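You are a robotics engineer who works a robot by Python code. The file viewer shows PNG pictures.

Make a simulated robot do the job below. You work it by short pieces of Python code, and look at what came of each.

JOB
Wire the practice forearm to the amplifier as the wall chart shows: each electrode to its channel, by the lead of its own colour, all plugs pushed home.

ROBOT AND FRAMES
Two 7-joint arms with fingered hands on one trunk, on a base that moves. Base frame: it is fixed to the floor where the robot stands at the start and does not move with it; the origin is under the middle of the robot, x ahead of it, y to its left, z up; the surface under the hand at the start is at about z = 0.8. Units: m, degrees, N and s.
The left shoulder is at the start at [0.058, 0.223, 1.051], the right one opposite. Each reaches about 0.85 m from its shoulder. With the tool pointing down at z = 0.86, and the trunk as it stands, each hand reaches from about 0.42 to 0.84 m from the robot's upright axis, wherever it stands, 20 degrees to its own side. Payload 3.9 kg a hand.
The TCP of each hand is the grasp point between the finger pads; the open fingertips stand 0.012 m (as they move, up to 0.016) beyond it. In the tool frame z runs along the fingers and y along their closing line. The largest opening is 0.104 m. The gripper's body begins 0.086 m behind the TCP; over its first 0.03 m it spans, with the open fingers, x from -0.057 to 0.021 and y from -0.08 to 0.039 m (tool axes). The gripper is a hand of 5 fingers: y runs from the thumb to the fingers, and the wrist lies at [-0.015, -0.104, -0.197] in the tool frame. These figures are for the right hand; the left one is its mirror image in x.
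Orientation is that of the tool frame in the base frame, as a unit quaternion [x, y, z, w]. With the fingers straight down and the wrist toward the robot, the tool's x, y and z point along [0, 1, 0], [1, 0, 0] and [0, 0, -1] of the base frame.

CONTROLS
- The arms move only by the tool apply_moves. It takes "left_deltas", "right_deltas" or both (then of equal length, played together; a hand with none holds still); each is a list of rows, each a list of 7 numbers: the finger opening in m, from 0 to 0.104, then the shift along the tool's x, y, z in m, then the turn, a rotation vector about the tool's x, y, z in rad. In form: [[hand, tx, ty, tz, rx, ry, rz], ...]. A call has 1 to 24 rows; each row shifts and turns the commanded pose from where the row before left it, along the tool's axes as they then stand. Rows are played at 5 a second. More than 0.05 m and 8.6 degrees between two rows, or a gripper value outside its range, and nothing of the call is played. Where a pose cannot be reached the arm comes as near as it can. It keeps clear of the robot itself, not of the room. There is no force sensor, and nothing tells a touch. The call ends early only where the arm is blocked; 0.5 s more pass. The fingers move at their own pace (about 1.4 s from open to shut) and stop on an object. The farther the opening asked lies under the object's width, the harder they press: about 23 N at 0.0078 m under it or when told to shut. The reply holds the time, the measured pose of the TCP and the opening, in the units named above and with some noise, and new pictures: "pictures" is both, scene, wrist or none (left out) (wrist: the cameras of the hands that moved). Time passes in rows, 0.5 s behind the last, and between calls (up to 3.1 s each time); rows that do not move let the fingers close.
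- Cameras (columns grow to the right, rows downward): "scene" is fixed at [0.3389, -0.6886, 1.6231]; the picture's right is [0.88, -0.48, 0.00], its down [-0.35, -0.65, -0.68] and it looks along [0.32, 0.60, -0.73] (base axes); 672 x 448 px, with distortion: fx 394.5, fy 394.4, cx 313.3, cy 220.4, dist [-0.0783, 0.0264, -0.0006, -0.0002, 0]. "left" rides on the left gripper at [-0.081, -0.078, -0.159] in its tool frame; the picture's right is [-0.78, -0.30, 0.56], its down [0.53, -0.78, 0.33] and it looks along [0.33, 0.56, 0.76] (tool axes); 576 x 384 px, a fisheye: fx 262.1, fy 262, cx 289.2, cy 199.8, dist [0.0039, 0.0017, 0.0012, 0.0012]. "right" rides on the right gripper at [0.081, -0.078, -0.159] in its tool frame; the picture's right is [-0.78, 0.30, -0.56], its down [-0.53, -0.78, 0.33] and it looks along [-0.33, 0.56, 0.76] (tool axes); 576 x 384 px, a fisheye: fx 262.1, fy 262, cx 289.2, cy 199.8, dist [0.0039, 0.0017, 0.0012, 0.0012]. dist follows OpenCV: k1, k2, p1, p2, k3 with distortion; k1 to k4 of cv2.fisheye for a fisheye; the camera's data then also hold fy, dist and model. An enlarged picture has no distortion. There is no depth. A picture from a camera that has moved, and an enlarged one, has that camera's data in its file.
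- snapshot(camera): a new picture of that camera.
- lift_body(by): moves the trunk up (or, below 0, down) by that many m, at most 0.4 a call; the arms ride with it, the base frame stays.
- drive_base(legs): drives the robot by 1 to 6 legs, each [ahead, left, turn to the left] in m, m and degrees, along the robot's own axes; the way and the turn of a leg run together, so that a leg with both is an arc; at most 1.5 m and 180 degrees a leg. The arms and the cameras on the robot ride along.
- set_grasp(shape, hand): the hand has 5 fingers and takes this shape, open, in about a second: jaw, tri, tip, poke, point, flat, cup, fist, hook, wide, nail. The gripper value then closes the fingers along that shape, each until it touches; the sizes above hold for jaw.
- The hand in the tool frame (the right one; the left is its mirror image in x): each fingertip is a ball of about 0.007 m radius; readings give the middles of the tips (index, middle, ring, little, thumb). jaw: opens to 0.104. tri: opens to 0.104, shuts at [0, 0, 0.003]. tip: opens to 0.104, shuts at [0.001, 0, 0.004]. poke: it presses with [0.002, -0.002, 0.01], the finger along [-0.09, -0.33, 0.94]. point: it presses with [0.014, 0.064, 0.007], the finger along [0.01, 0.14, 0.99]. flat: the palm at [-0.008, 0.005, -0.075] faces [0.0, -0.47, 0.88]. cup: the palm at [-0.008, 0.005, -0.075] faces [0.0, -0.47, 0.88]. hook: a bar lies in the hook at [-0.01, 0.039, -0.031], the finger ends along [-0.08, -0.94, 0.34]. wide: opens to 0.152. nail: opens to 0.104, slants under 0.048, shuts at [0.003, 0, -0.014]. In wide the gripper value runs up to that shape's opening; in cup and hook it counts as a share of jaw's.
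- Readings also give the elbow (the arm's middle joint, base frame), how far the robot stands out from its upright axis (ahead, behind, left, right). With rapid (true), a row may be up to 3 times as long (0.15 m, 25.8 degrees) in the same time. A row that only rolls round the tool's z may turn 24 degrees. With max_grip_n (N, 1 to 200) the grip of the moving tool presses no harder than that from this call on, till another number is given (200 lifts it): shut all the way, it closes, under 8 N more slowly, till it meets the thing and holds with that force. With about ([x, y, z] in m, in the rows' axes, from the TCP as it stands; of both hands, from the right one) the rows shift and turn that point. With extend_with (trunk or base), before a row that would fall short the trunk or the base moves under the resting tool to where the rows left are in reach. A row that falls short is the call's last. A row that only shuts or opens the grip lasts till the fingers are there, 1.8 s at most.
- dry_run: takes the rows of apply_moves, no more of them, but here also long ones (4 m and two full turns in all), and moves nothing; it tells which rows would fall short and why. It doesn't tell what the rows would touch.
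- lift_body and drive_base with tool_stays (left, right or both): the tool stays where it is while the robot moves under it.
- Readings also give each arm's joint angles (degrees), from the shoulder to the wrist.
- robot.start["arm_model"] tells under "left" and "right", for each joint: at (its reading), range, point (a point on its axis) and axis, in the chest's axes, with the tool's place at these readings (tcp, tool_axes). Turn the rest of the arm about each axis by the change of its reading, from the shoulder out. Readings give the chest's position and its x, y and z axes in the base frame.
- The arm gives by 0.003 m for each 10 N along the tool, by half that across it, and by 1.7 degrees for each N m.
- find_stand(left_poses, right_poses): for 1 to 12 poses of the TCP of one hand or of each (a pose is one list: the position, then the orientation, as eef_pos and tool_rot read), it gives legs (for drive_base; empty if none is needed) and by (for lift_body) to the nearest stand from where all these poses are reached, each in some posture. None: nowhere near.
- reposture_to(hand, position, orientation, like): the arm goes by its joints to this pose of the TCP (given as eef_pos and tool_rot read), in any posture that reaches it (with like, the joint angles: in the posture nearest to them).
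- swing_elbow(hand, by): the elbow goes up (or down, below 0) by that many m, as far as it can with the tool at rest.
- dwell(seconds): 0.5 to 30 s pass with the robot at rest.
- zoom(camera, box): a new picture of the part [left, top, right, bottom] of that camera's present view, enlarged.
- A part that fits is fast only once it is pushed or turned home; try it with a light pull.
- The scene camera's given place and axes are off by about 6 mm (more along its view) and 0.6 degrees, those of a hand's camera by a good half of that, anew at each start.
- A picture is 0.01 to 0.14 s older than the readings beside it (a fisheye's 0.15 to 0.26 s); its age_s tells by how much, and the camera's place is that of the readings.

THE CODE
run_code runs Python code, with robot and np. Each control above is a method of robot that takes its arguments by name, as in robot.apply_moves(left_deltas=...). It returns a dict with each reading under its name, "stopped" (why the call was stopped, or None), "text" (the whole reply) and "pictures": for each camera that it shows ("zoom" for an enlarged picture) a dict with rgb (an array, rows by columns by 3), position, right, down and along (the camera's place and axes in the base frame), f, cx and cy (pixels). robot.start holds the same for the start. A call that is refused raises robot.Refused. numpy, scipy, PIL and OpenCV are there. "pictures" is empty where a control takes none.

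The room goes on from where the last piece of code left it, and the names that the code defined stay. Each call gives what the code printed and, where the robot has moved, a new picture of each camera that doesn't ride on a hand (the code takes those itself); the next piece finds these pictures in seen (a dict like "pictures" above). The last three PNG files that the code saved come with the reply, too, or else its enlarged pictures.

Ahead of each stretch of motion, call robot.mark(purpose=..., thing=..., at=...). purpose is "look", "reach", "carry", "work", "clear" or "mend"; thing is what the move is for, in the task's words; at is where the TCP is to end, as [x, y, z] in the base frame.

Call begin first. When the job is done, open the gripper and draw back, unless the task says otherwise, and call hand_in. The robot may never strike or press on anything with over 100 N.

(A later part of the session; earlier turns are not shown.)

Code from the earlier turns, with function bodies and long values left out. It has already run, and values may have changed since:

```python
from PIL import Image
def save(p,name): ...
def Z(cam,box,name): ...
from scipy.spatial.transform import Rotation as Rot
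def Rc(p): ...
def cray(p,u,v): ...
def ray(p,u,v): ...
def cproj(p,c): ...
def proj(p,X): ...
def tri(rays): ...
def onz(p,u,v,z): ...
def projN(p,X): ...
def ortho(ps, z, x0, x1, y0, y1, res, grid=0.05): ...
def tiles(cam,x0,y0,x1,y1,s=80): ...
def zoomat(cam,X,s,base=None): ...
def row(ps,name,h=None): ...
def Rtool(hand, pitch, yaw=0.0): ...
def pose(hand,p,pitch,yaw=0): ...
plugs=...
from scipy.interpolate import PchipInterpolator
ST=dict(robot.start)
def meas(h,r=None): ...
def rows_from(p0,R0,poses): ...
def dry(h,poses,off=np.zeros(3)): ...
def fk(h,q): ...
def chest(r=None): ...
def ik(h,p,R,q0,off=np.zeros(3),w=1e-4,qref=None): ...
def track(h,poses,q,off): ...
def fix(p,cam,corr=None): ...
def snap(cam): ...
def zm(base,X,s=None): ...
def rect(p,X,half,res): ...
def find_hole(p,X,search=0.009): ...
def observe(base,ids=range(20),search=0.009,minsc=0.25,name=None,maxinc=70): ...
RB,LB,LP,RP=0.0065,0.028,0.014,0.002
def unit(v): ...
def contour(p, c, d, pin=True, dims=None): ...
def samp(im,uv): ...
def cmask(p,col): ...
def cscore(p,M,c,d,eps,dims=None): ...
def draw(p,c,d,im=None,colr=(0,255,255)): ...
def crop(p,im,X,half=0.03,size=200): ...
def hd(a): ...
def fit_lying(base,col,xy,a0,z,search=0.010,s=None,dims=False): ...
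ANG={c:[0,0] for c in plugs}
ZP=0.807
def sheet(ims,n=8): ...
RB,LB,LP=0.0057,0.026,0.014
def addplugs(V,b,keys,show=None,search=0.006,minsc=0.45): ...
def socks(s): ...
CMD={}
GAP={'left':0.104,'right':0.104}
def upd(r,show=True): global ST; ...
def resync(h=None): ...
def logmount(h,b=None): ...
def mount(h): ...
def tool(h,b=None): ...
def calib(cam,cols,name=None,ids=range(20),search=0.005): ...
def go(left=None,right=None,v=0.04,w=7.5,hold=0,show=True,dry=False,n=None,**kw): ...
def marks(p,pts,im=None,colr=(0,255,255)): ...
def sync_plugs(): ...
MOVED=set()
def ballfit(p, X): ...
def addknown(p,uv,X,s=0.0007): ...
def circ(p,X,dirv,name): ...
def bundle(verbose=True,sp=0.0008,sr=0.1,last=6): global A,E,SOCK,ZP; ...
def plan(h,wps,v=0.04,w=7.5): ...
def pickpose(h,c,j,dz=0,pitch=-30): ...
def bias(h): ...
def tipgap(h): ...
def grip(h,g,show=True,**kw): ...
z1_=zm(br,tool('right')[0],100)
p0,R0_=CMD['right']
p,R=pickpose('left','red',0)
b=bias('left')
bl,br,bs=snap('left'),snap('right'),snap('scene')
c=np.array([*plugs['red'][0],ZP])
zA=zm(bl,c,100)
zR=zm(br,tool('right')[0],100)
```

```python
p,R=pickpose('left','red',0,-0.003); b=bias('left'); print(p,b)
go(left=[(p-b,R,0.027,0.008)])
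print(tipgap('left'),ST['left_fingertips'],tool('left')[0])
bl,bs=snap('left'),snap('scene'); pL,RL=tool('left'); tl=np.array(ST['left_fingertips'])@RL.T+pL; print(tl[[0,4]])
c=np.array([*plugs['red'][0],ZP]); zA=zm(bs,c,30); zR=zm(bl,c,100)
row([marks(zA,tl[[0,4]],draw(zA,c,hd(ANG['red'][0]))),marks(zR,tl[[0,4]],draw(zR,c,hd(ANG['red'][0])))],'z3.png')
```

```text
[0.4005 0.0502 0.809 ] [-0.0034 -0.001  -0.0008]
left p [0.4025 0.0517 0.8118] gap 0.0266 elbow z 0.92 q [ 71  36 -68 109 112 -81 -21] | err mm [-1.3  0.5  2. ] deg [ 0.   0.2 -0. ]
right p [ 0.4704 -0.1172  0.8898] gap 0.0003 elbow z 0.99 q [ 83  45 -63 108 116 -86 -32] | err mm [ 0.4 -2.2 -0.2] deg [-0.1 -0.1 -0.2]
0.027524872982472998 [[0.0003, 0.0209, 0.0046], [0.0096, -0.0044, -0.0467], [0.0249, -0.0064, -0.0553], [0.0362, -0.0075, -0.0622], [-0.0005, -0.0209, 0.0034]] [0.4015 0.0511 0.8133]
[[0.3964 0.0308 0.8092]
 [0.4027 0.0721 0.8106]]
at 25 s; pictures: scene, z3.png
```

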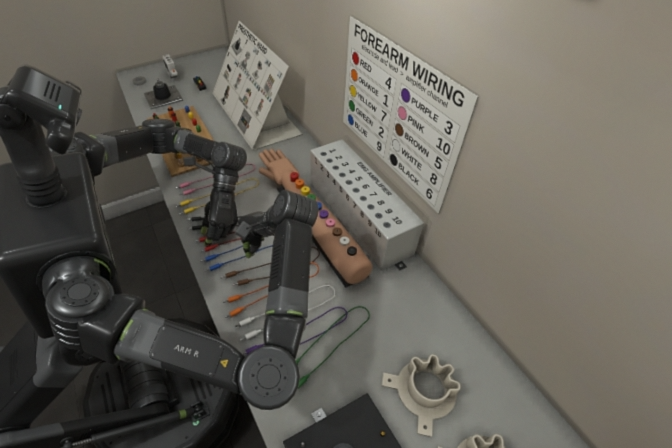

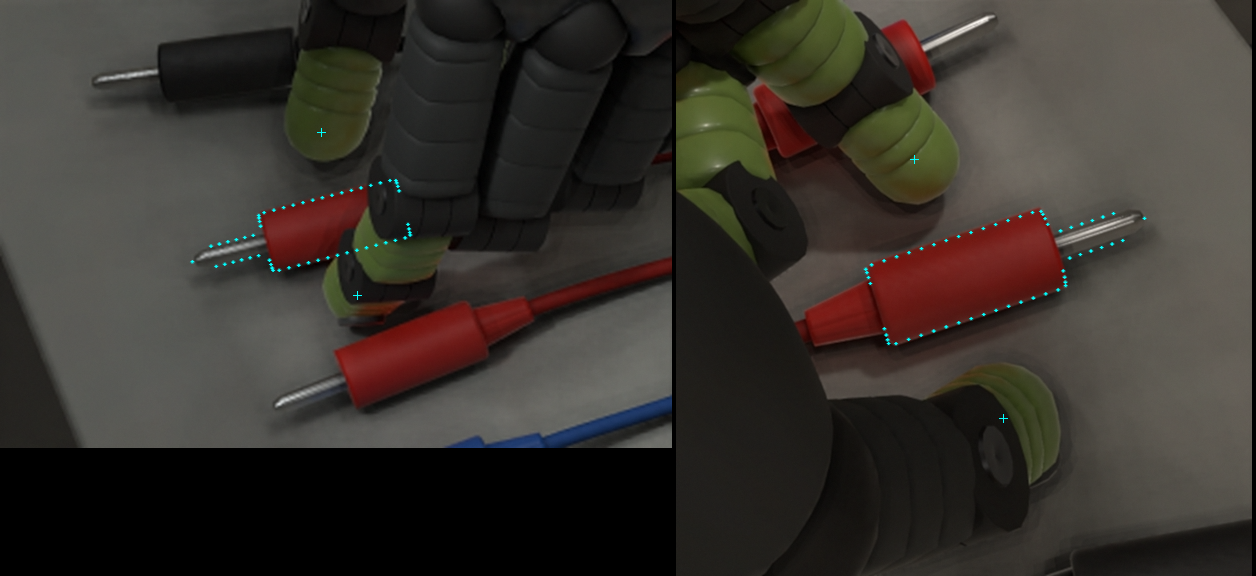

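```python
p0,R0_=CMD['left']
go(left=[(p0+[0,0,0.0015],R0_,0.0)],n=1,hold=5,max_grip_n=5)
print(tipgap('left'),ST['left_fingertips'],tool('left')[0])
bl,bs=snap('left'),snap('scene'); za=[zm(bs,c,30),zm(bl,c,100)]
row(za,'z1.png')
robot.mark(purpose='carry',thing='red lead, left plug',at=list(p0+[0,0,0.03]))
go(left=[(p0+[0,0,0.028],R0_,0.0)],v=0.008)
print(tipgap('left'),ST['left_fingertips'],tool('left')[0])
bl,bs=snap('left'),snap('scene'); pL,RL=tool('left'); row([zm(bs,pL,30),zm(bl,pL,100)],'z2.png')
```

```text
left p [0.4026 0.0519 0.8123] gap 0.0036 elbow z 0.92 q [ 71  36 -68 110 112 -81 -21] | err mm [-1.2  0.7  1. ] deg [ 0.   0.2 -0. ]
right p [ 0.4705 -0.1172  0.8897] gap 0.0003 elbow z 0.99 q [ 83  45 -63 108 116 -86 -32] | err mm [ 0.5 -2.2 -0.3] deg [-0.1 -0.1 -0.2]
0.0066697401033012325 [[-0.0016, 0.0098, 0.0056], [0.0088, -0.0039, -0.0526], [0.0252, -0.0065, -0.0598], [0.0356, -0.0079, -0.0657], [-0.0001, -0.011, 0.0034]] [0.4027 0.0504 0.8143]
left p [0.4044 0.0513 0.84  ] gap 0.0030 elbow z 0.93 q [ 73  36 -66 110 114 -83 -19] | err mm [0.6 0.1 2.2] deg [-0.1  0.  -0. ]
right p [ 0.4705 -0.1172  0.8897] gap 0.0003 elbow z 0.99 q [ 83  45 -63 108 116 -86 -32] | err mm [ 0.5 -2.2 -0.3] deg [-0.1 -0.1 -0.2]
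0.0066697401033012325 [[-0.0016, 0.0098, 0.0056], [0.0087, -0.0039, -0.0533], [0.0247, -0.0058, -0.0613], [0.0359, -0.0066, -0.0674], [-0.0001, -0.011, 0.0034]] [0.402  0.0516 0.8399]
at 30 s; pictures: scene, z1.png, z2.png
```

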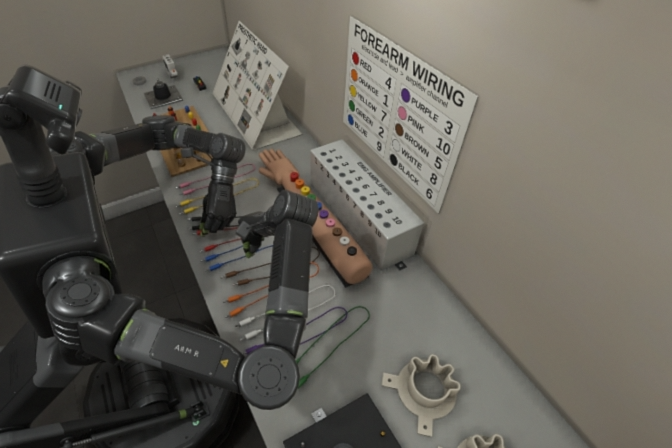

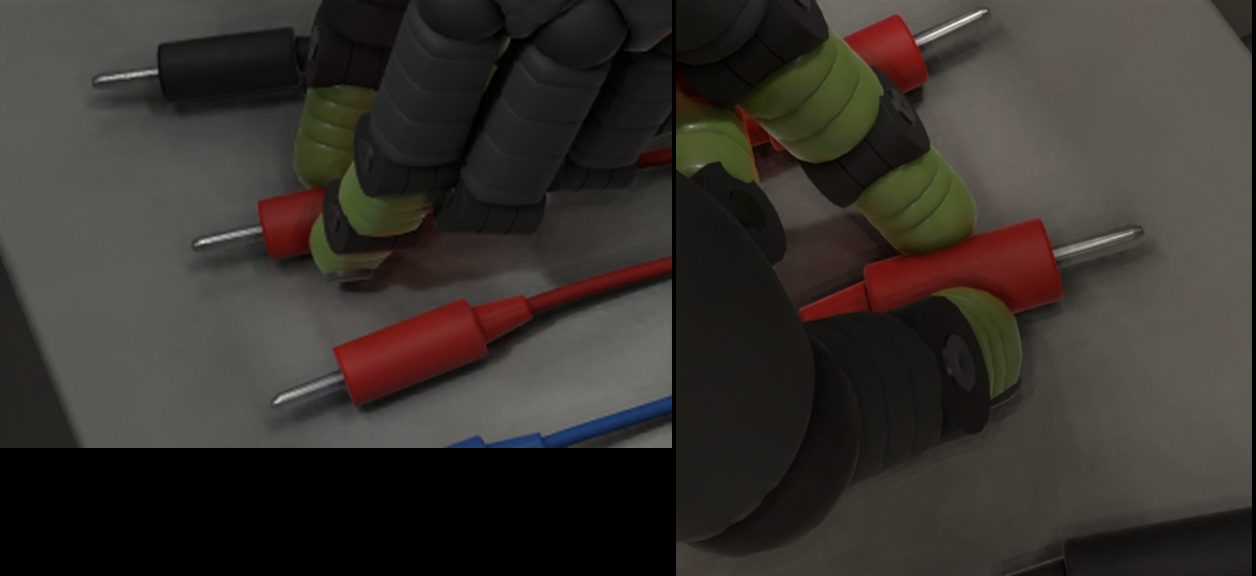

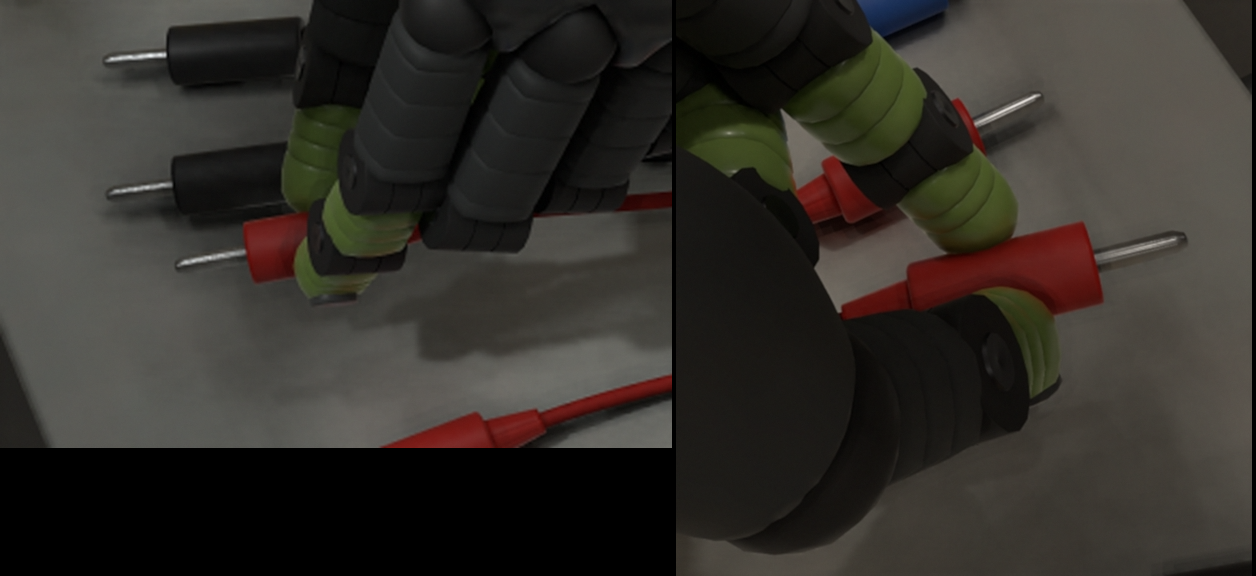

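```python
zs,zl=zm(bs,pL,30),zm(bl,pL,100)
T_,e1=tri([ray(zs,176,266),ray(zl,511,238)]); F_,e2=tri([ray(zs,251,252),ray(zl,421,262)])
print(T_,e1,F_,e2,np.linalg.norm(T_-F_)); print('in tool',RL.T@(T_-pL),RL.T@(F_-pL))
tl=np.array(ST['left_fingertips'])@RL.T+pL; print(tl[[0,4]])
uv,im1=circ(zs,tl[4],RL@[0,0.3,0.95],'scene thumb'); uv2,im2=circ(zl,tl[0],RL@[0,-0.6,0.8],'left index')
br=snap('right'); zr=zm(br,pL,64)
row([im1,im2,marks(zr,[T_,F_,tl[0],tl[4]])],'z1.png')
```

```text
[0.3722 0.0593 0.8344] [np.float64(0.0006533447152229378), np.float64(0.0006533447152227707)] [0.3854 0.0563 0.8341] [np.float64(0.0009498388897869603), np.float64(0.0009498388897868273)] 0.013482206179395953
in tool [-0.0238 -0.0031  0.02  ] [-0.012  -0.0021  0.0136]
[[0.3964 0.0425 0.8358]
 [0.4019 0.0627 0.8369]]
scene thumb [-6.0525 -3.3232  9.3157] -0.6263768
left index [1.7312 0.049  4.8786] -0.74848825
at 32 s; pictures: z1.png
```

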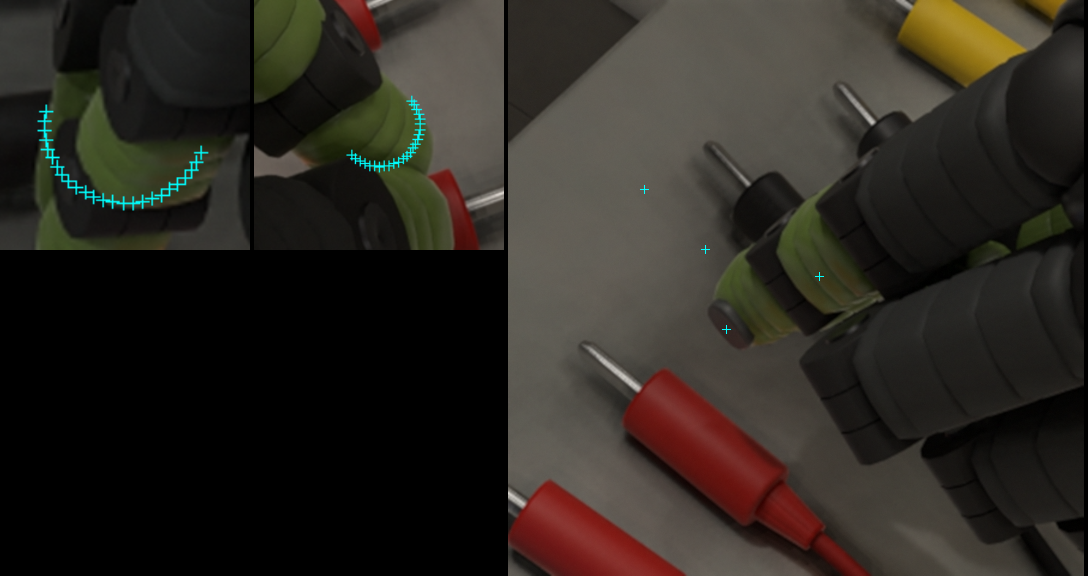

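```python
robot.mark(purpose='mend',thing='red lead',at=[0.40,0.051,0.84])
for h in ('left','right'):
    r=upd(robot.set_grasp(shape='nail',hand=h),False); print(r[h+'_fingertips'],r[h+'_finger_gap']); GAP[h]=r[h+'_finger_gap']
bl,br,bs=snap('left'),snap('right'),snap('scene')
row([zm(bs,[0.43,0.02,0.83],90)],'z1.png'); row([zm(bl,tool('left')[0],200),zm(br,tool('right')[0],200)],'z2.png')
```

```text
[[-0.0002, 0.0555, 0.0035], [0.0092, -0.0037, -0.0464], [0.0252, -0.0065, -0.056], [0.0362, -0.0081, -0.0615], [-0.0003, -0.058, 0.002]] 0.0968
[[0.0007, 0.0517, 0.0041], [-0.0093, -0.0041, -0.047], [-0.0252, -0.0067, -0.0557], [-0.0356, -0.008, -0.0621], [-0.0005, -0.0583, 0.0017]] 0.0966
at 35 s; pictures: scene, z1.png, z2.png
```

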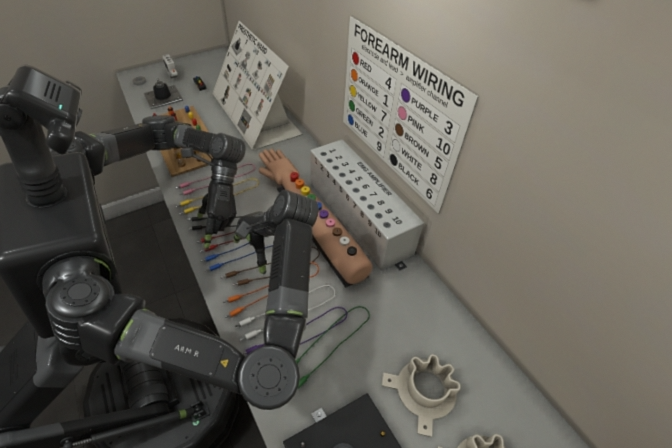

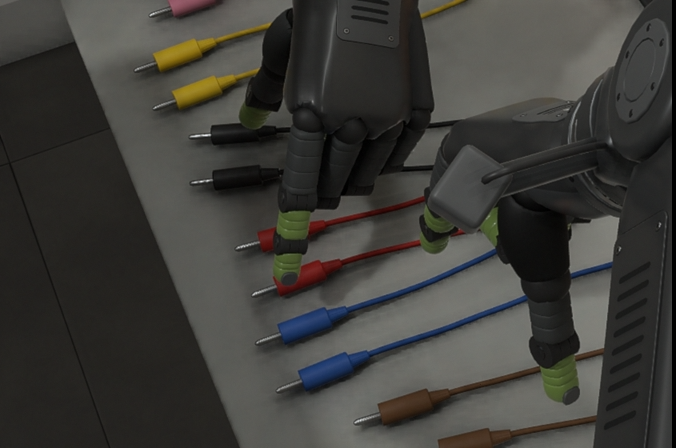

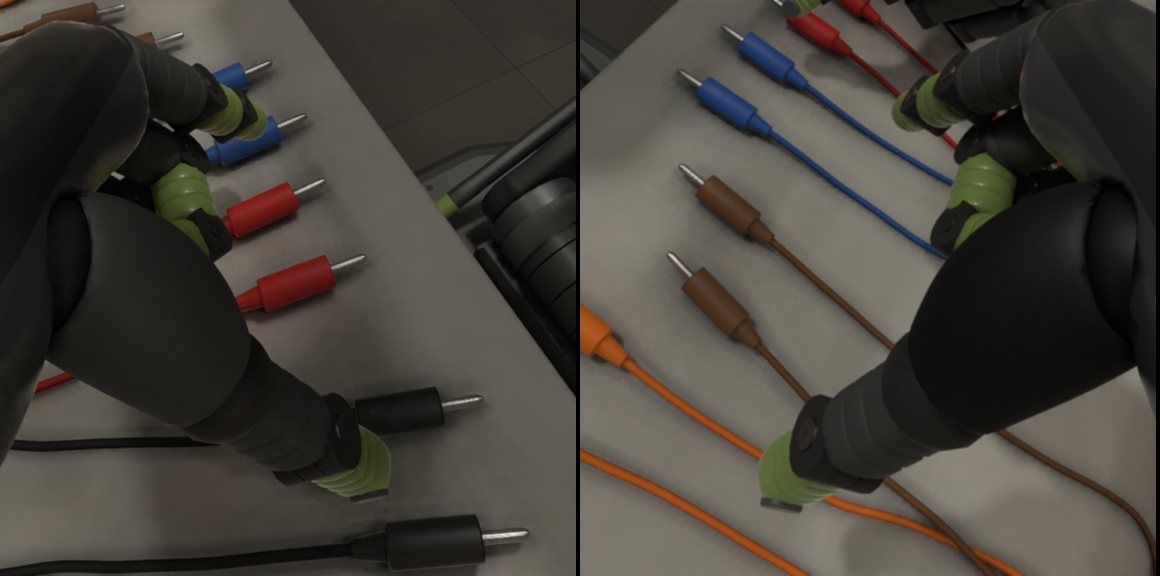

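```python
r=robot.apply_moves(left_deltas=[[0.026,0,0,0,0,0,0]],right_deltas=[[0.026,0,0,0,0,0,0]],max_grip_n=5); GAP.update(left=0.026,right=0.026); upd(r)
print(ST['left_fingertips'],ST['right_fingertips'],sep='\n')
bl,br,bs=snap('left'),snap('right'),snap('scene')
pL,RL=tool('left'); pR,RR=tool('right'); tl=np.array(ST['left_fingertips'])@RL.T+pL; tr=np.array(ST['right_fingertips'])@RR.T+pR
a1=zm(bs,pL+[0.025,0,0.025],40); a2=zm(br,pL+[0.025,0,0.02],90); a3=zm(bl,tl[[0,4]].mean(0),130); a4=zm(br,tr[[0,4]].mean(0),130); a5=zm(bs,pR+[0.02,0,0.02],40); a6=zm(bl,pR+[0.02,0,0.02],80)
row([marks(a1,tl),marks(a2,tl)],'z1.png'); row([marks(a3,tl),marks(a4,tr)],'z2.png'); row([marks(a5,tr),marks(a6,tr)],'z3.png')
```

```text
left p [0.4045 0.0513 0.8398] gap 0.0251 elbow z 0.93 q [ 73  36 -66 110 114 -83 -19] | err mm [0.7 0.1 2. ] deg [-0.1  0.1 -0. ]
right p [ 0.4705 -0.1172  0.8897] gap 0.0260 elbow z 0.99 q [ 83  45 -63 108 116 -86 -32] | err mm [ 0.5 -2.2 -0.3] deg [-0.1 -0.1 -0.2]
[[-0.0023, 0.0201, -0.0142], [0.0092, -0.0037, -0.0464], [0.0252, -0.0065, -0.056], [0.0367, -0.009, -0.0618], [-0.0016, -0.0202, -0.0154]]
[[0.0034, 0.0199, -0.0142], [-0.0093, -0.0041, -0.047], [-0.0246, -0.007, -0.0551], [-0.0356, -0.008, -0.0621], [0.0017, -0.0216, -0.0148]]
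at 39 s; pictures: scene, z1.png, z2.png, z3.png
```

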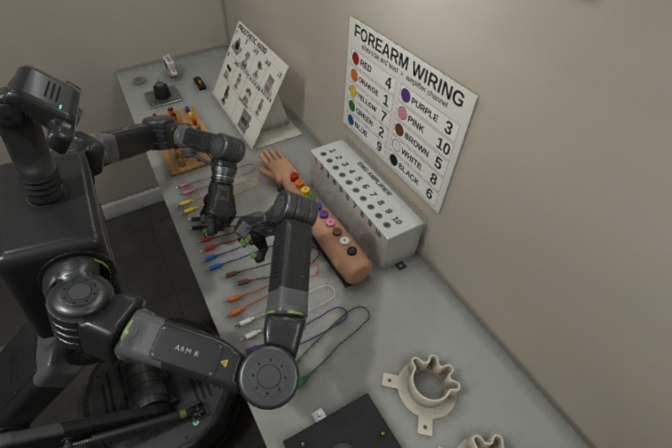

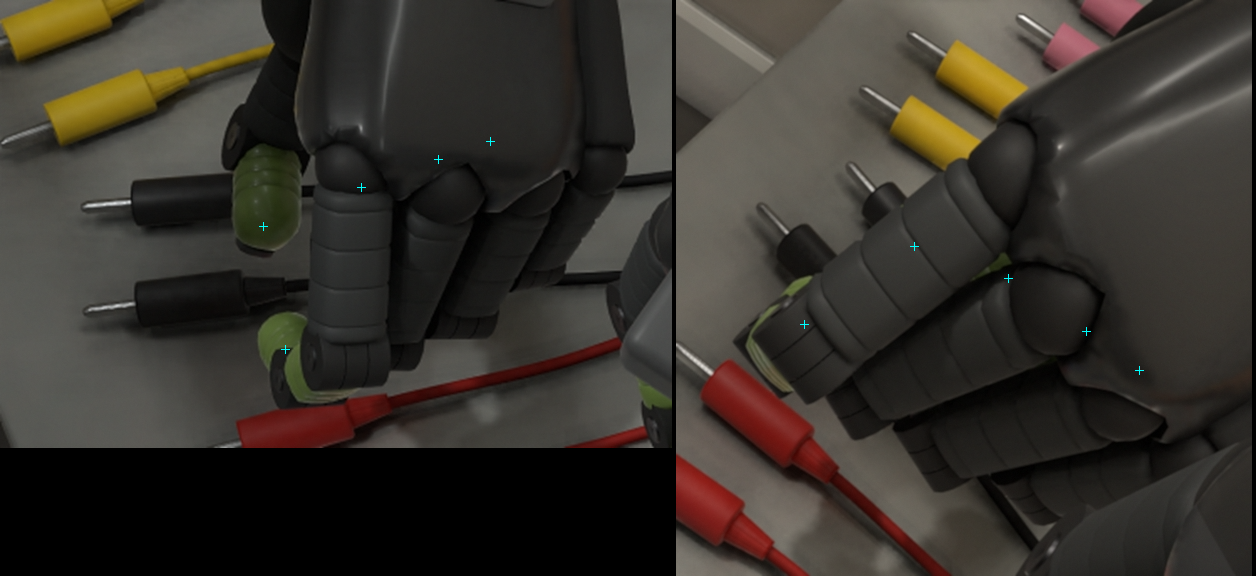

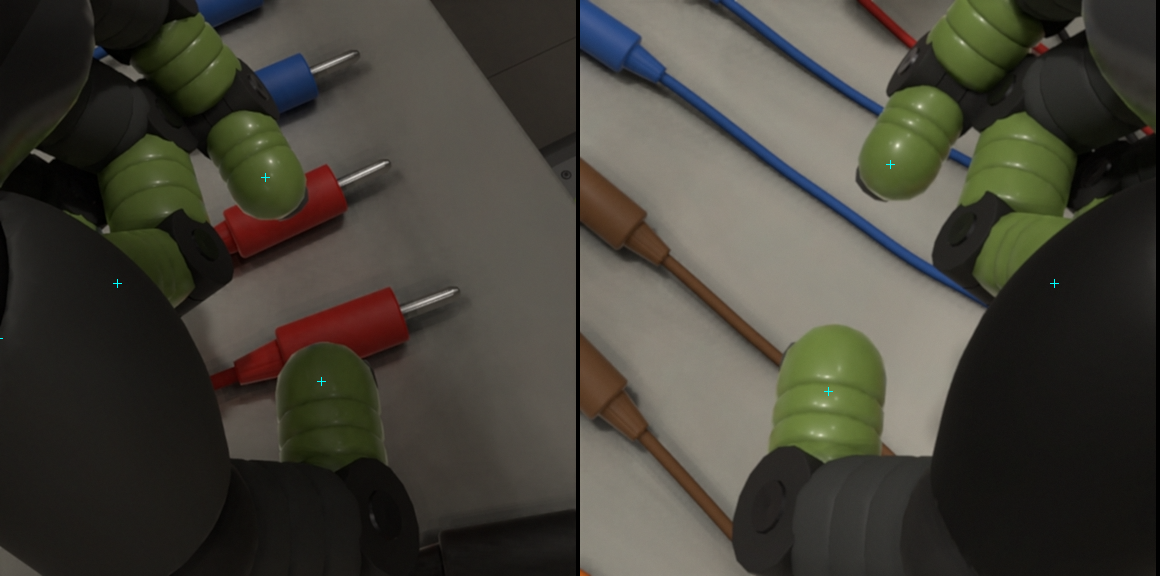

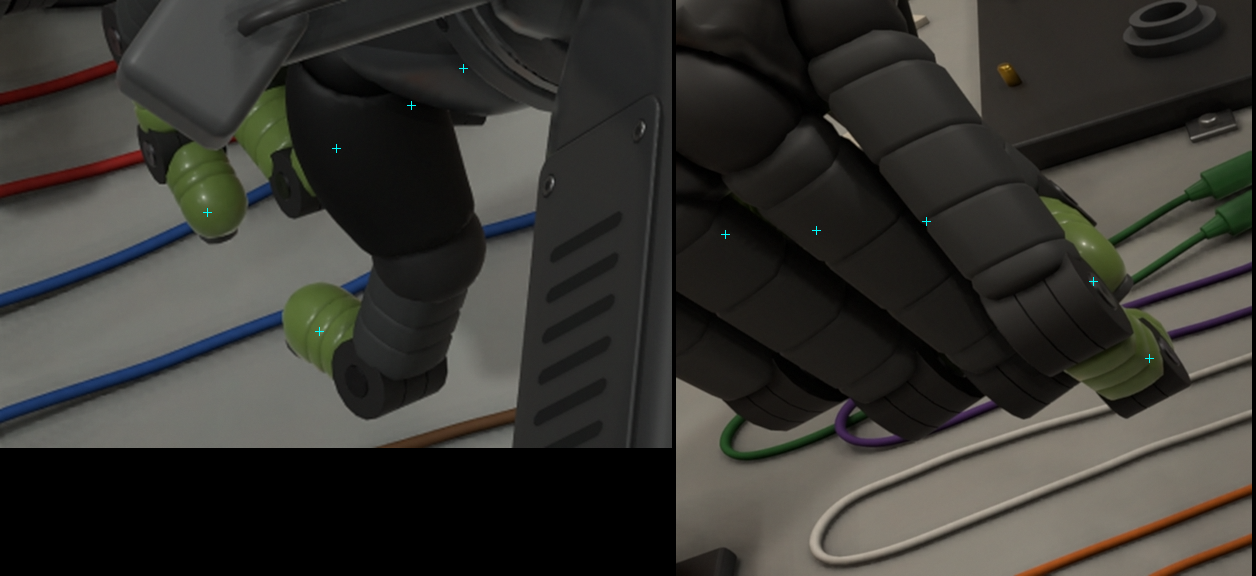

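```python
MIR=np.diag([-1,1,1.])
def tray(p,u,v,h):
    o,d=ray(p,u,v); P,R=(pL,RL) if h=='left' else (pR,RR); o=R.T@(o-P); d=R.T@d
    return (MIR@o,MIR@d) if h=='left' else (o,d)
print('index DIP hub',tri([tray(a4,328,70,'right'),tray(a5,151,153,'right'),tray(a3,258,95,'left'),tray(a1,281,385,'left')]))
print('thumb IP hub',tri([tray(a4,188,507,'right'),tray(a5,358,381,'right'),tray(a3,385,508,'left'),tray(a1,233,137,'left')]))
print('middle DIP hub',tri([tray(a4,383,230,'right'),tray(a5,283,185,'right'),tray(a3,205,240,'left')]))
print('index PIP hub',tri([tray(a1,314,360,'left'),tray(a6,432,298,'right')]))
print('index ball',tri([tray(a4,319,160,'right'),tray(a5,214,207,'right'),tray(a3,266,180,'left'),tray(a1,287,340,'left')]))
print('thumb ball',tri([tray(a4,252,377,'right'),tray(a5,321,318,'right'),tray(a3,325,390,'left'),tray(a1,267,217,'left')]))
b1=zm(bs,pL+[0.035,-0.03,0.015],24); b2=zm(br,pL+[0.035,-0.03,0.015],70); b3=zm(bl,pR+[0.025,0.03,0.015],70); b4=zm(bs,tr[[0,4]].mean(0),22); b5=zm(br,tr[0],48); b6=zm(bs,tl[4],14)
def gam(p,g=0.6): return (255*(np.asarray(p['rgb'])/255.)**g).astype(np.uint8)
row([gam(b1),gam(b2)],'z1.png'); row([gam(b3),gam(b4)],'z2.png'); row([gam(b5),gam(b6)],'z3.png')
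```

```text
index DIP hub (array([ 0.0075,  0.036 , -0.0178]), [np.float64(0.0005883795333394922), np.float64(0.0012972060034795456), np.float64(0.0016317058504370248), np.float64(0.0003160314866901602)])
thumb IP hub (array([ 0.0081, -0.0434, -0.0217]), [np.float64(0.001158410222376883), np.float64(0.0009197760197301843), np.float64(0.0012322422679630748), np.float64(0.0007201788052010136)])
middle DIP hub (array([-0.005 ,  0.0069, -0.0285]), [np.float64(0.0003901117681582633), np.float64(0.000793561873558657), np.float64(0.0007969617512194321)])
index PIP hub (array([ 0.0108,  0.0516, -0.0414]), [np.float64(0.0007837284673499779), np.float64(0.0007837284673499906)])
index ball (array([ 0.0028,  0.0192, -0.0161]), [np.float64(0.001119877863338652), np.float64(0.00045429995239866484), np.float64(0.0008854115017853143), np.float64(0.0004217467977573477)])
thumb ball (array([ 0.002 , -0.0212, -0.0172]), [np.float64(0.0014782093312995213), np.float64(0.0008606787694734584), np.float64(0.001437056059977491), np.float64(0.0009505413288976638)])
at 39 s; pictures: z1.png, z2.png, z3.png
```

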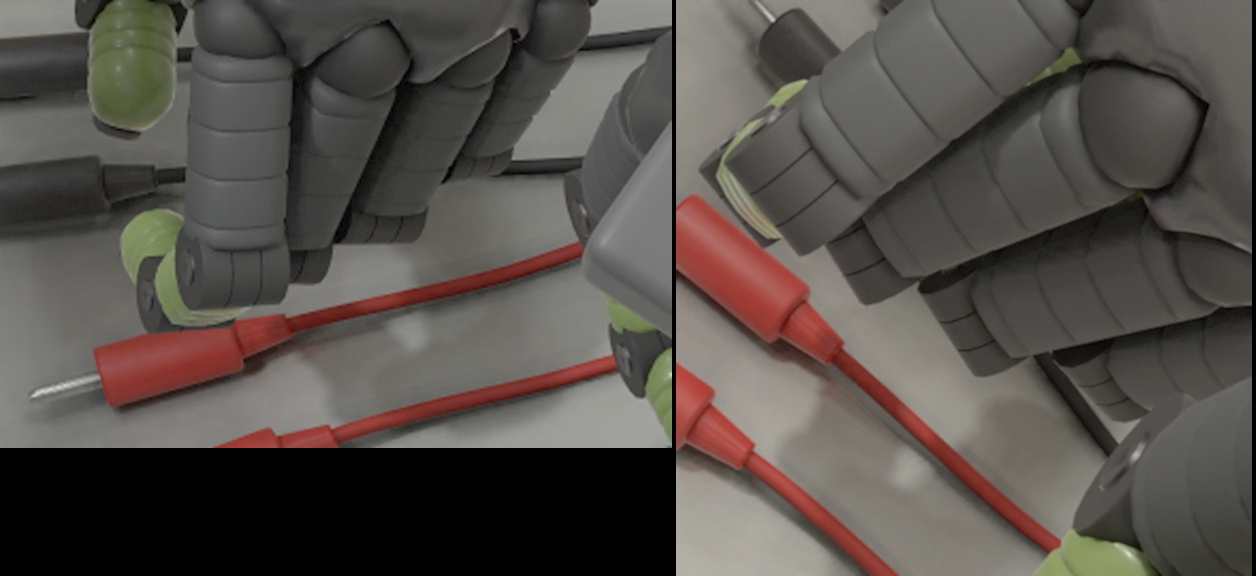

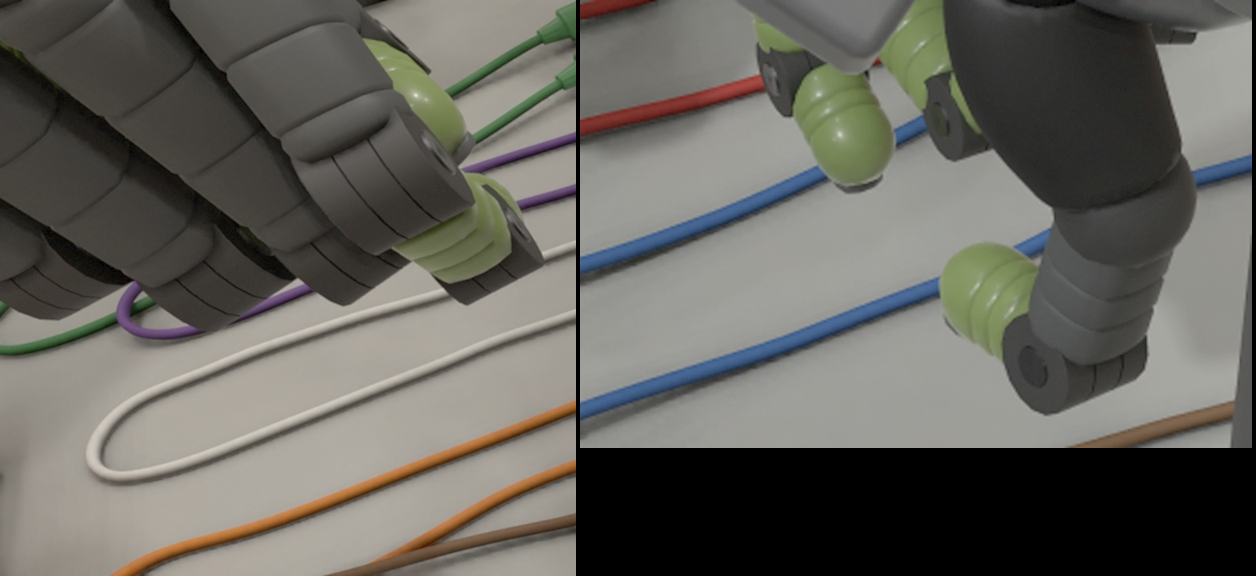

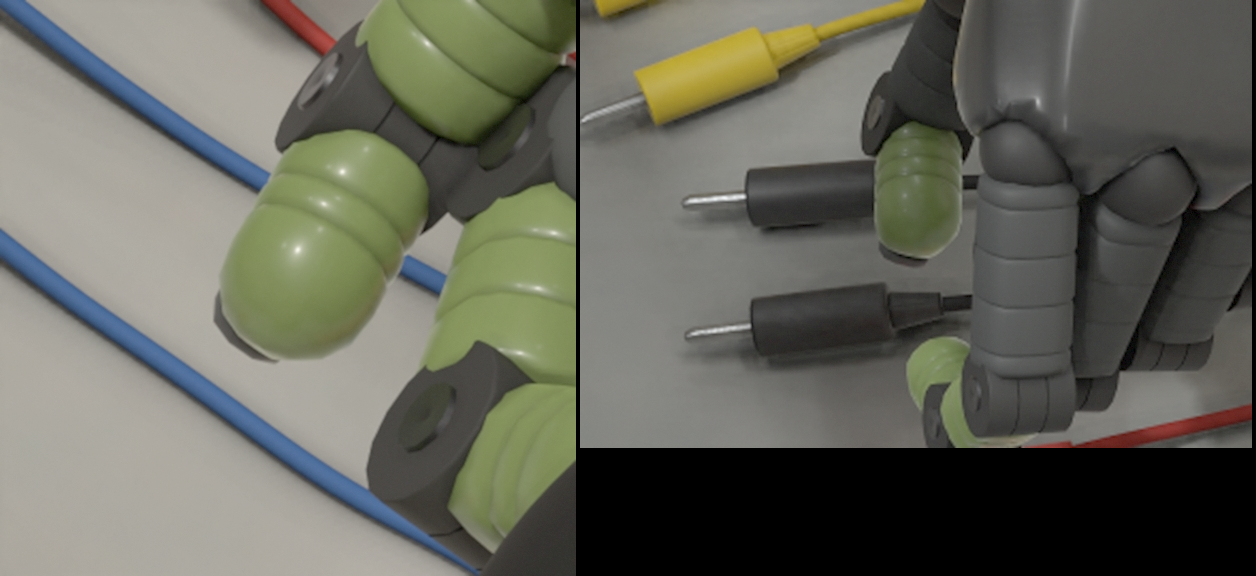

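```python
def refit(c,j,cams=('scene',),search=0.008,minsc=0.5):
    out=[];ims=[]
    for cam in cams:
        f=fit_lying(snap(cam),c,plugs[c][j],ANG[c][j],ZP,search); ims.append(f['im']); print(cam,c,j,f['c'][:2],round(np.degrees(f['a']),1),round(f['s'],2)); out.append(f)
    return out,ims
ims=[]
for j in (0,1):
    o,im=refit('red',j,('scene','left','right')); ims+=im
Image.fromarray(sheet(ims,6)).save('z1.png')
def fingers(h,g):
    ib=np.array([0.003,g/2+0.0068,-0.0145]); tb=np.array([0.002,-g/2-0.0078,-0.0155])
    dip=ib+[-0.0015,0.017,-0.0025]; ip=tb+[-0.002,-0.022,-0.0055]; pip=np.array([0.004,0.0516+(g-0.026)*0.25,-0.0414])
    C={'iball':(ib,ib,0.0066),'idist':(ib,dip,0.0066),'imid':(dip,pip,0.007),'tball':(tb,tb,0.0072),'tdist':(tb,ip,0.0076),'tprox':(ip,ip+[0,0.0,-0.03],0.009),
       'mid':(np.array([-0.011,0.007,-0.0285]),np.array([-0.011,0.031,-0.031]),0.0075),'ring':(np.array([-0.028,0.003,-0.035]),np.array([-0.028,0.026,-0.034]),0.0075),'little':(np.array([-0.041,0.0,-0.046]),np.array([-0.042,0.02,-0.046]),0.007)}
    M=MIR if h=='left' else np.eye(3)
    return {k:(M@a,M@b,r) for k,(a,b,r) in C.items()}
def PN(h): return np.array([-0.0025 if h=='left' else 0.0025,0,-0.015])
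def dcyl(P,c,d,half,r):
    q=P-c; s=q@d; rad=np.linalg.norm(q-s[:,None]*d,axis=1)-r; ax=np.abs(s)-half
    return np.where((rad>0)&(ax>0),np.hypot(rad,ax),np.maximum(rad,ax))
def dplug(P,c,d):
    return dict(body=dcyl(P,c,d,LB/2,RB),pin=dcyl(P,c+d*(LB/2+LP/2),d,LP/2,RP),tail=dcyl(P,c-d*(LB/2+0.005),d,0.005,0.003))
def clear(h,p,R,g,objs,table=None,thr=0.003):
    out=[]
    for k,(a,b,r) in fingers(h,g).items():
        P=(a+np.linspace(0,1,9)[:,None]*(b-a))@R.T+p
        for nm,(c,d) in objs.items():
            for part,v in dplug(P,c,d).items():
                if v.min()-r<thr: out.append((k,nm,part,round((v.min()-r)*1e3,1)))
        if table is not None and P[:,2].min()-r-table<thr and k not in('iball','idist','tball','tdist'): out.append((k,'table',round((P[:,2].min()-r-table)*1e3,1)))
    return out
DONE=set()
def lying(skip=()): return {(c,j):(np.array([*plugs[c][j],ZP]),hd(ANG[c][j])) for c in plugs for j in (0,1) if (c,j) not in DONE and (c,j) not in skip}
ALPHA=20
def nailpose(h,c,j,yaw=None,side=0.,back=0.003,dz=0.):
    # side: shift of the pinch toward the thumb; back: toward the tail
    a=ANG[c][j]; R=Rtool(h,-ALPHA,np.degrees(a) if yaw is None else yaw)
    X=np.array([*plugs[c][j],ZP+0.0022+dz])-back*hd(a)-side*R[:,1]
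    return X-R@PN(h),R
```

```text
scene red 0 [0.4021 0.0462] -8.8 0.55
left red 0 [0.4008 0.046 ] -7.1 0.65
right red 0 [0.4004 0.0473] -7.4 0.68
scene red 1 [0.4007 0.0141] -1.1 0.77
left red 1 [0.3992 0.0134] -0.1 0.5
right red 1 [0.3989 0.0148] -1.1 0.84
at 39 s; pictures: z1.png
```

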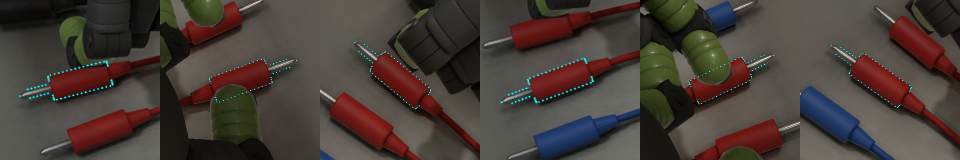

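```python
MOVED|={('red',0),('red',1)}
plugs['red']=[(0.4010,0.0465),(0.3995,0.0142)]; ANG['red']=[np.radians(-7.7),np.radians(-1)]
TABLE=0.8015
def mindist(h,p,R,g,objs,names=None):
    m=1
    for k,(a,b,r) in fingers(h,g).items():
        if names and k not in names: continue
        P=(a+np.linspace(0,1,7)[:,None]*(b-a))@R.T+p
        for nm,(c,d) in objs.items():
            for part,v in dplug(P,c,d).items(): m=min(m,v.min()-r+(0.001 if part!='body' else 0))
    return m
def search_pick(h,c,j,g=0.018,top=6,skews=range(-30,31,5),backs=(0.002,0.004,0.006)):
    me=lying()[(c,j)]; oth={k:v for k,v in lying([(c,j)]).items() if np.linalg.norm(v[0]-me[0])<0.09}; out=[]
    for sk in skews:
        for back in backs:
            for side in np.arange(-0.005,0.0051,0.001):
                p,R=nailpose(h,c,j,np.degrees(ANG[c][j])+sk,side,back)
                mt=mindist(h,p,R,g,{0:me},('iball','tball')); mo=mindist(h,p,R,g,oth)
                cost=abs(sk)/20+8*max(0,0.001-mo)*1e3/4+max(0,0.001-mt)*1e3*0.8+abs(back-0.004)*100+abs(side)*50+max(0,back+0.0125*abs(np.tan(np.radians(sk)))-0.0105)*1e3
                out.append((round(cost,2),sk,back,round(side,4),round(mt*1e3,1),round(mo*1e3,1)))
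    out.sort()
    for o in out[:top]: print('cost,skew,back,side,target mm,others mm',o)
    return out[0]
search_pick('left','red',0)
DONE.add(('red',0)); search_pick('right','red',1); DONE.clear()
p,R=nailpose('left','red',0,15,0.002,0.004); print(clear('left',p,R,0.018,lying(),TABLE,0.006))
```

```text
cost,skew,back,side,target mm,others mm (np.float64(10.5), 30, 0.004, np.float64(0.004), np.float64(-1.6), np.float64(-2.0))
cost,skew,back,side,target mm,others mm (np.float64(11.07), 30, 0.004, np.float64(0.003), np.float64(-0.7), np.float64(-2.7))
cost,skew,back,side,target mm,others mm (np.float64(11.38), 30, 0.004, np.float64(0.005), np.float64(-2.4), np.float64(-2.1))
cost,skew,back,side,target mm,others mm (np.float64(11.5), 30, 0.002, np.float64(0.001), np.float64(1.0), np.float64(-3.9))
cost,skew,back,side,target mm,others mm (np.float64(11.77), 30, 0.004, np.float64(0.002), np.float64(0.1), np.float64(-3.4))
cost,skew,back,side,target mm,others mm (np.float64(11.86), 30, 0.002, np.float64(0.002), np.float64(0.1), np.float64(-3.7))
cost,skew,back,side,target mm,others mm (np.float64(4.4), 30, 0.004, np.float64(-0.001), np.float64(0.7), np.float64(0.1))
cost,skew,back,side,target mm,others mm (np.float64(4.6), 30, 0.006, np.float64(-0.001), np.float64(0.8), np.float64(1.1))
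cost,skew,back,side,target mm,others mm (np.float64(4.63), 30, 0.006, np.float64(0.0), np.float64(1.2), np.float64(0.9))
cost,skew,back,side,target mm,others mm (np.float64(4.91), 30, 0.004, np.float64(-0.002), np.float64(-0.2), np.float64(0.2))
cost,skew,back,side,target mm,others mm (np.float64(4.91), 30, 0.004, np.float64(0.0), np.float64(1.2), np.float64(-0.3))
cost,skew,back,side,target mm,others mm (np.float64(5.28), 30, 0.004, np.float64(-0.003), np.float64(-1.0), np.float64(0.3))
[('iball', ('red', 0), 'body', np.float64(0.8)), ('iball', ('red', 0), 'tail', np.float64(4.4)), ('idist', ('red', 0), 'body', np.float64(0.8)), ('idist', ('red', 0), 'tail', np.float64(4.4)), ('idist', ('red', 1), 'body', np.float64(-5.5)), ('idist', ('red', 1), 'tail', np.float64(-5.0)), ('imid', ('red', 1), 'body', np.float64(-5.0)), ('imid', ('red', 1), 'tail', np.float64(-5.4)), ('imid', 'table', np.float64(3.2)), ('tball', ('red', 0), 'body', np.float64(4.9)), ('tdist', ('black', 1), 'body', np.float64(0.0)), ('tdist', ('black', 1), 'tail', np.float64(3.2)), ('tdist', ('red', 0), 'body', np.float64(4.5)), ('tprox', ('black', 1), 'body', np.float64(-1.4)), ('tprox', ('black', 1), 'tail', np.float64(1.8)), ('tprox', 'table', np.float64(4.5)), ('mid', ('red', 0), 'body', np.float64(2.6)), ('mid', ('red', 0), 'tail', np.float64(-0.0))]
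at 39 s; pictures: none, as the robot has not moved
```

```python
ALPHA=18
for c,order in (('red',(0,1)),('pink',(0,1)),('black',(1,0)),('yellow',(0,1)),('blue',(0,1)),('white',(1,0)),('orange',(1,0)),('brown',(0,1)),('purple',(0,1)),('green',(0,1))):
    for j in order:
        print(c,j,end=' '); o=search_pick('left' if j==0 else 'right',c,j,top=0); print([float(x) for x in o]); DONE.add((c,j))
DONE.clear()
```

```text
red 0 [10.6, 30.0, 0.004, 0.004, -1.6, -2.1]
red 1 [4.44, 30.0, 0.004, -0.001, 0.7, 0.0]
pink 0 [2.58, 30.0, 0.004, 0.001, 1.0, 0.9]
pink 1 [0.2, 0.0, 0.006, 0.0, 3.6, 1.7]
black 1 [4.52, -30.0, 0.002, 0.004, -1.6, 0.7]
black 0 [0.0, 0.0, 0.004, 0.0, 3.6, 5.2]
yellow 0 [2.34, 30.0, 0.004, 0.001, 1.0, 1.0]
yellow 1 [0.0, 0.0, 0.004, 0.0, 3.6, 1000.0]
blue 0 [2.3, 30.0, 0.004, 0.001, 1.0, 1.0]
blue 1 [1.05, -20.0, 0.004, 0.001, 1.9, 1.2]
white 1 [9.88, 30.0, 0.002, 0.005, -3.1, -1.3]
white 0 [0.95, -15.0, 0.006, 0.0, 2.9, 1.5]
orange 1 [6.4, 20.0, 0.004, -0.002, 1.0, -1.7]
orange 0 [0.7, 10.0, 0.002, 0.0, 3.5, 1.8]
brown 0 [7.46, -25.0, 0.004, -0.001, 1.4, -2.1]
brown 1 [0.0, 0.0, 0.004, 0.0, 3.6, 1000.0]
purple 0 [5.19, 30.0, 0.002, 0.005, -2.5, 0.8]
purple 1 [0.0, 0.0, 0.004, 0.0, 3.6, 16.1]
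green 0 [0.85, 15.0, 0.004, 0.002, 1.3, 1.5]
green 1 [0.0, 0.0, 0.004, 0.0, 3.6, 1000.0]
at 39 s; pictures: none, as the robot has not moved
```

```python
BALLZ=0.0084
def nailpose(h,c,j,skew=0,roll=0,side=0.,back=0.004,dz=0.):
    # roll>0 raises the index side; skew>0 turns the index toward the tail; side: toward the thumb
    a=ANG[c][j]; s=1 if h=='left' else -1
    R=Rtool(h,-ALPHA,np.degrees(a)+s*skew); ax=np.cross(R[:,1],[0,0,1.]); yh=R[:,1].copy()
    R=Rot.from_rotvec(unit(ax)*np.radians(roll)).as_matrix()@R
    X=np.array([*plugs[c][j],TABLE+BALLZ+0.0125*abs(np.sin(np.radians(roll)))+dz])-back*hd(a)-side*yh
    return X-R@PN(h),R
def search_pick(h,c,j,g=0.020,top=4,skews=range(-15,16,5),rolls=(-10,-7,-4,0,4,7,10)):
    me=lying()[(c,j)]; oth={k:v for k,v in lying([(c,j)]).items() if np.linalg.norm(v[0]-me[0])<0.09}; out=[]
    for sk in skews:
        for ro in rolls:
            for back in (0.003,0.005):
                for side in (-0.002,0,0.002):
                    p,R=nailpose(h,c,j,sk,ro,side,back)
                    mt=mindist(h,p,R,g,{0:me},('iball','tball')); mo=mindist(h,p,R,g,oth)
                    cost=abs(sk)/20+abs(ro)/10+max(0,0.001-mo)*1e3+max(0,0.002-mt)*1e3*0.8+abs(back-0.005)*50+abs(side)*100
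                    out.append([round(float(x),4) for x in (cost,sk,ro,side,back,mt*1e3,mo*1e3)])
    out.sort()
    for o in out[:top]: print('cost,skew,roll,side,back,target mm,others mm',o)
    return out[0]
for c,order in (('red',(0,1)),('pink',(0,1)),('black',(1,0)),('yellow',(0,1)),('blue',(0,1)),('white',(1,0)),('orange',(1,0)),('brown',(0,1)),('purple',(0,1)),('green',(0,1))):
    for j in order:
        print(c,j,search_pick('left' if j==0 else 'right',c,j,top=0)); DONE.add((c,j))
DONE.clear()
p,R=nailpose('left','red',0,10,9,0.001,0.005); print(p,clear('left',p,R,0.02,lying(),TABLE,0.004))
```

```text
red 0 [3.5879, -5.0, 10.0, 0.002, 0.005, 3.6544, -1.1379]
red 1 [1.75, -15.0, -10.0, 0.0, 0.005, 3.4866, 1.3856]
pink 0 [2.3809, 0.0, 10.0, 0.002, 0.005, 3.7548, -0.1809]
pink 1 [0.25, -5.0, 0.0, 0.0, 0.005, 4.4562, 3.8114]
black 1 [2.5961, 15.0, 10.0, 0.002, 0.005, 3.4513, 0.3539]
black 0 [0.0, 0.0, 0.0, 0.0, 0.005, 4.5745, 5.7093]
yellow 0 [2.2975, 15.0, 10.0, 0.002, 0.005, 3.4513, 0.6525]
yellow 1 [0.0, 0.0, 0.0, 0.0, 0.005, 4.5745, 1000.0]
blue 0 [2.3311, 15.0, 10.0, 0.002, 0.005, 3.4513, 0.6189]
blue 1 [0.7136, 0.0, -7.0, 0.0, 0.005, 4.3695, 0.9864]
white 1 [3.5593, -15.0, 10.0, 0.0, 0.005, 3.9733, -0.8093]
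white 0 [0.7861, 0.0, -7.0, 0.0, 0.005, 4.3695, 0.9139]
orange 1 [2.05, -15.0, 10.0, 0.002, 0.003, 3.1565, 1.244]
orange 0 [0.6433, 10.0, 0.0, 0.0, 0.003, 4.4293, 0.9567]
brown 0 [1.1114, -5.0, 7.0, 0.0, 0.003, 4.7548, 0.9386]
brown 1 [0.0, 0.0, 0.0, 0.0, 0.005, 4.5745, 1000.0]
purple 0 [2.0535, 0.0, 10.0, 0.002, 0.005, 3.7548, 0.1465]
purple 1 [0.0, 0.0, 0.0, 0.0, 0.005, 4.5745, 14.7805]
green 0 [0.8265, 0.0, 7.0, 0.0, 0.005, 4.8766, 0.8735]
green 1 [0.0, 0.0, 0.0, 0.0, 0.005, 4.5745, 1000.0]
[0.4038 0.0444 0.797 ] [('idist', ('red', 1), 'body', np.float64(-2.0)), ('idist', ('red', 1), 'tail', np.float64(1.8)), ('imid', ('red', 1), 'body', np.float64(-2.0)), ('imid', ('red', 1), 'tail', np.float64(1.6)), ('tdist', ('black', 1), 'body', np.float64(-1.1)), ('tdist', ('black', 1), 'tail', np.float64(-2.4)), ('tprox', ('black', 1), 'body', np.float64(-2.5)), ('tprox', ('black', 1), 'tail', np.float64(-3.8)), ('tprox', 'table', np.float64(0.0)), ('mid', ('red', 0), 'tail', np.float64(3.1))]
at 39 s; pictures: none, as the robot has not moved
```

```python
def tipsw(h):
    p,R=tool(h); return np.array(ST[h+'_fingertips'])[[0,4]]@R.T+p
def look_pick(h,c,j,name='z1.png',sz=110):
    b,bs=snap(h),snap('scene'); X=np.array([*plugs[c][j],ZP]); tw=tipsw(h); a1=zm(bs,X,36); a2=zm(b,X,sz)
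    row([marks(a1,tw,draw(a1,X,hd(ANG[c][j]),gam(a1,0.8))),marks(a2,tw,draw(a2,X,hd(ANG[c][j]),gam(a2,0.8)))],name)
    print('tips rel. plug mm',np.round((tw-X)*1e3,1).tolist(),'tipgap %.4f'%tipgap(h))
robot.mark(purpose='reach',thing='red lead, left plug',at=[0.404,0.046,0.80])
p,R=nailpose('left','red',0,0,9,0.002,0.005); b=bias('left'); print(b)
go(left=[(p-b+[0,0,0.016],R,0.018)],v=0.015,w=5,hold=1)
print(ST['left_fingertips']); look_pick('left','red',0)
```

```text
[-0.0018  0.0003  0.0019]
left p [0.4047 0.0454 0.8135] gap 0.0179 elbow z 0.92 q [ 66  43 -63 118 107 -71 -28] | err mm [-0.7 -0.1  2.4] deg [-0.1 -0.1  0.1]
right p [ 0.4705 -0.1171  0.8897] gap 0.0261 elbow z 0.99 q [ 83  45 -63 108 116 -86 -32] | err mm [ 0.5 -2.1 -0.3] deg [-0.1 -0.  -0.2]
[[-0.0027, 0.0168, -0.0151], [0.0092, -0.0037, -0.0464], [0.0252, -0.0065, -0.056], [0.0371, -0.0086, -0.0624], [-0.0022, -0.0168, -0.0147]]
tips rel. plug mm [[4.6, -15.5, 24.2], [9.3, 17.2, 18.4]] tipgap 0.0193
at 40 s; pictures: scene, z1.png
```

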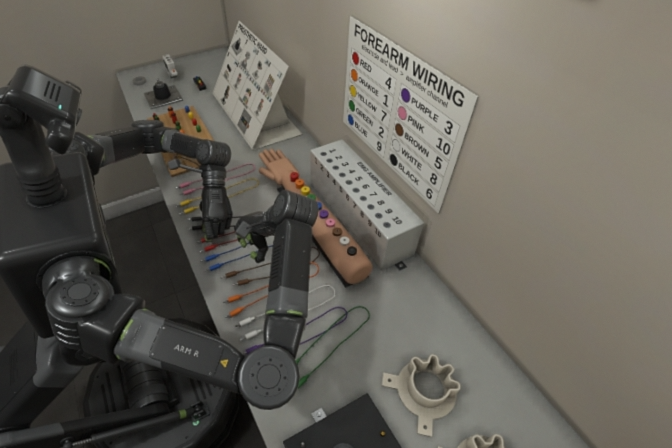

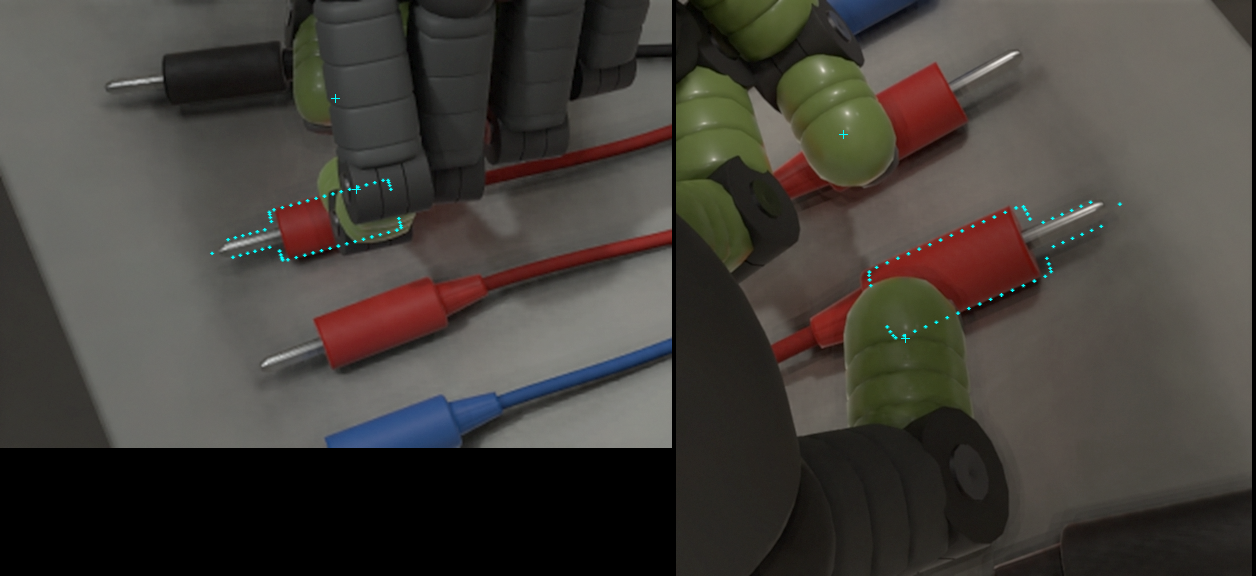

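```python
p0,R0_=CMD['left']
go(left=[(p0+[0,0,-0.0172],R0_,0.018)],v=0.006)
print(ST['left_fingertips'],bias('left')); look_pick('left','red',0)
```

```text
left p [0.4041 0.046  0.7976] gap 0.0188 elbow z 0.91 q [ 64  42 -63 117 105 -70 -30] | err mm [-1.3  0.5  3.7] deg [-0.2  0.3  0.1]
right p [ 0.4701 -0.117   0.89  ] gap 0.0261 elbow z 0.99 q [ 83  45 -63 108 116 -86 -32] | err mm [ 0.1 -2.   0. ] deg [-0.1 -0.1 -0.2]
[[-0.0026, 0.0168, -0.014], [0.0092, -0.0037, -0.0464], [0.0252, -0.0065, -0.056], [0.0371, -0.0086, -0.0624], [-0.0027, -0.0171, -0.0155]] [-0.0004  0.0002  0.0033]
tips rel. plug mm [[4.0, -15.3, 5.8], [8.8, 18.1, 1.9]] tipgap 0.0196
at 41 s; pictures: scene, z1.png
```

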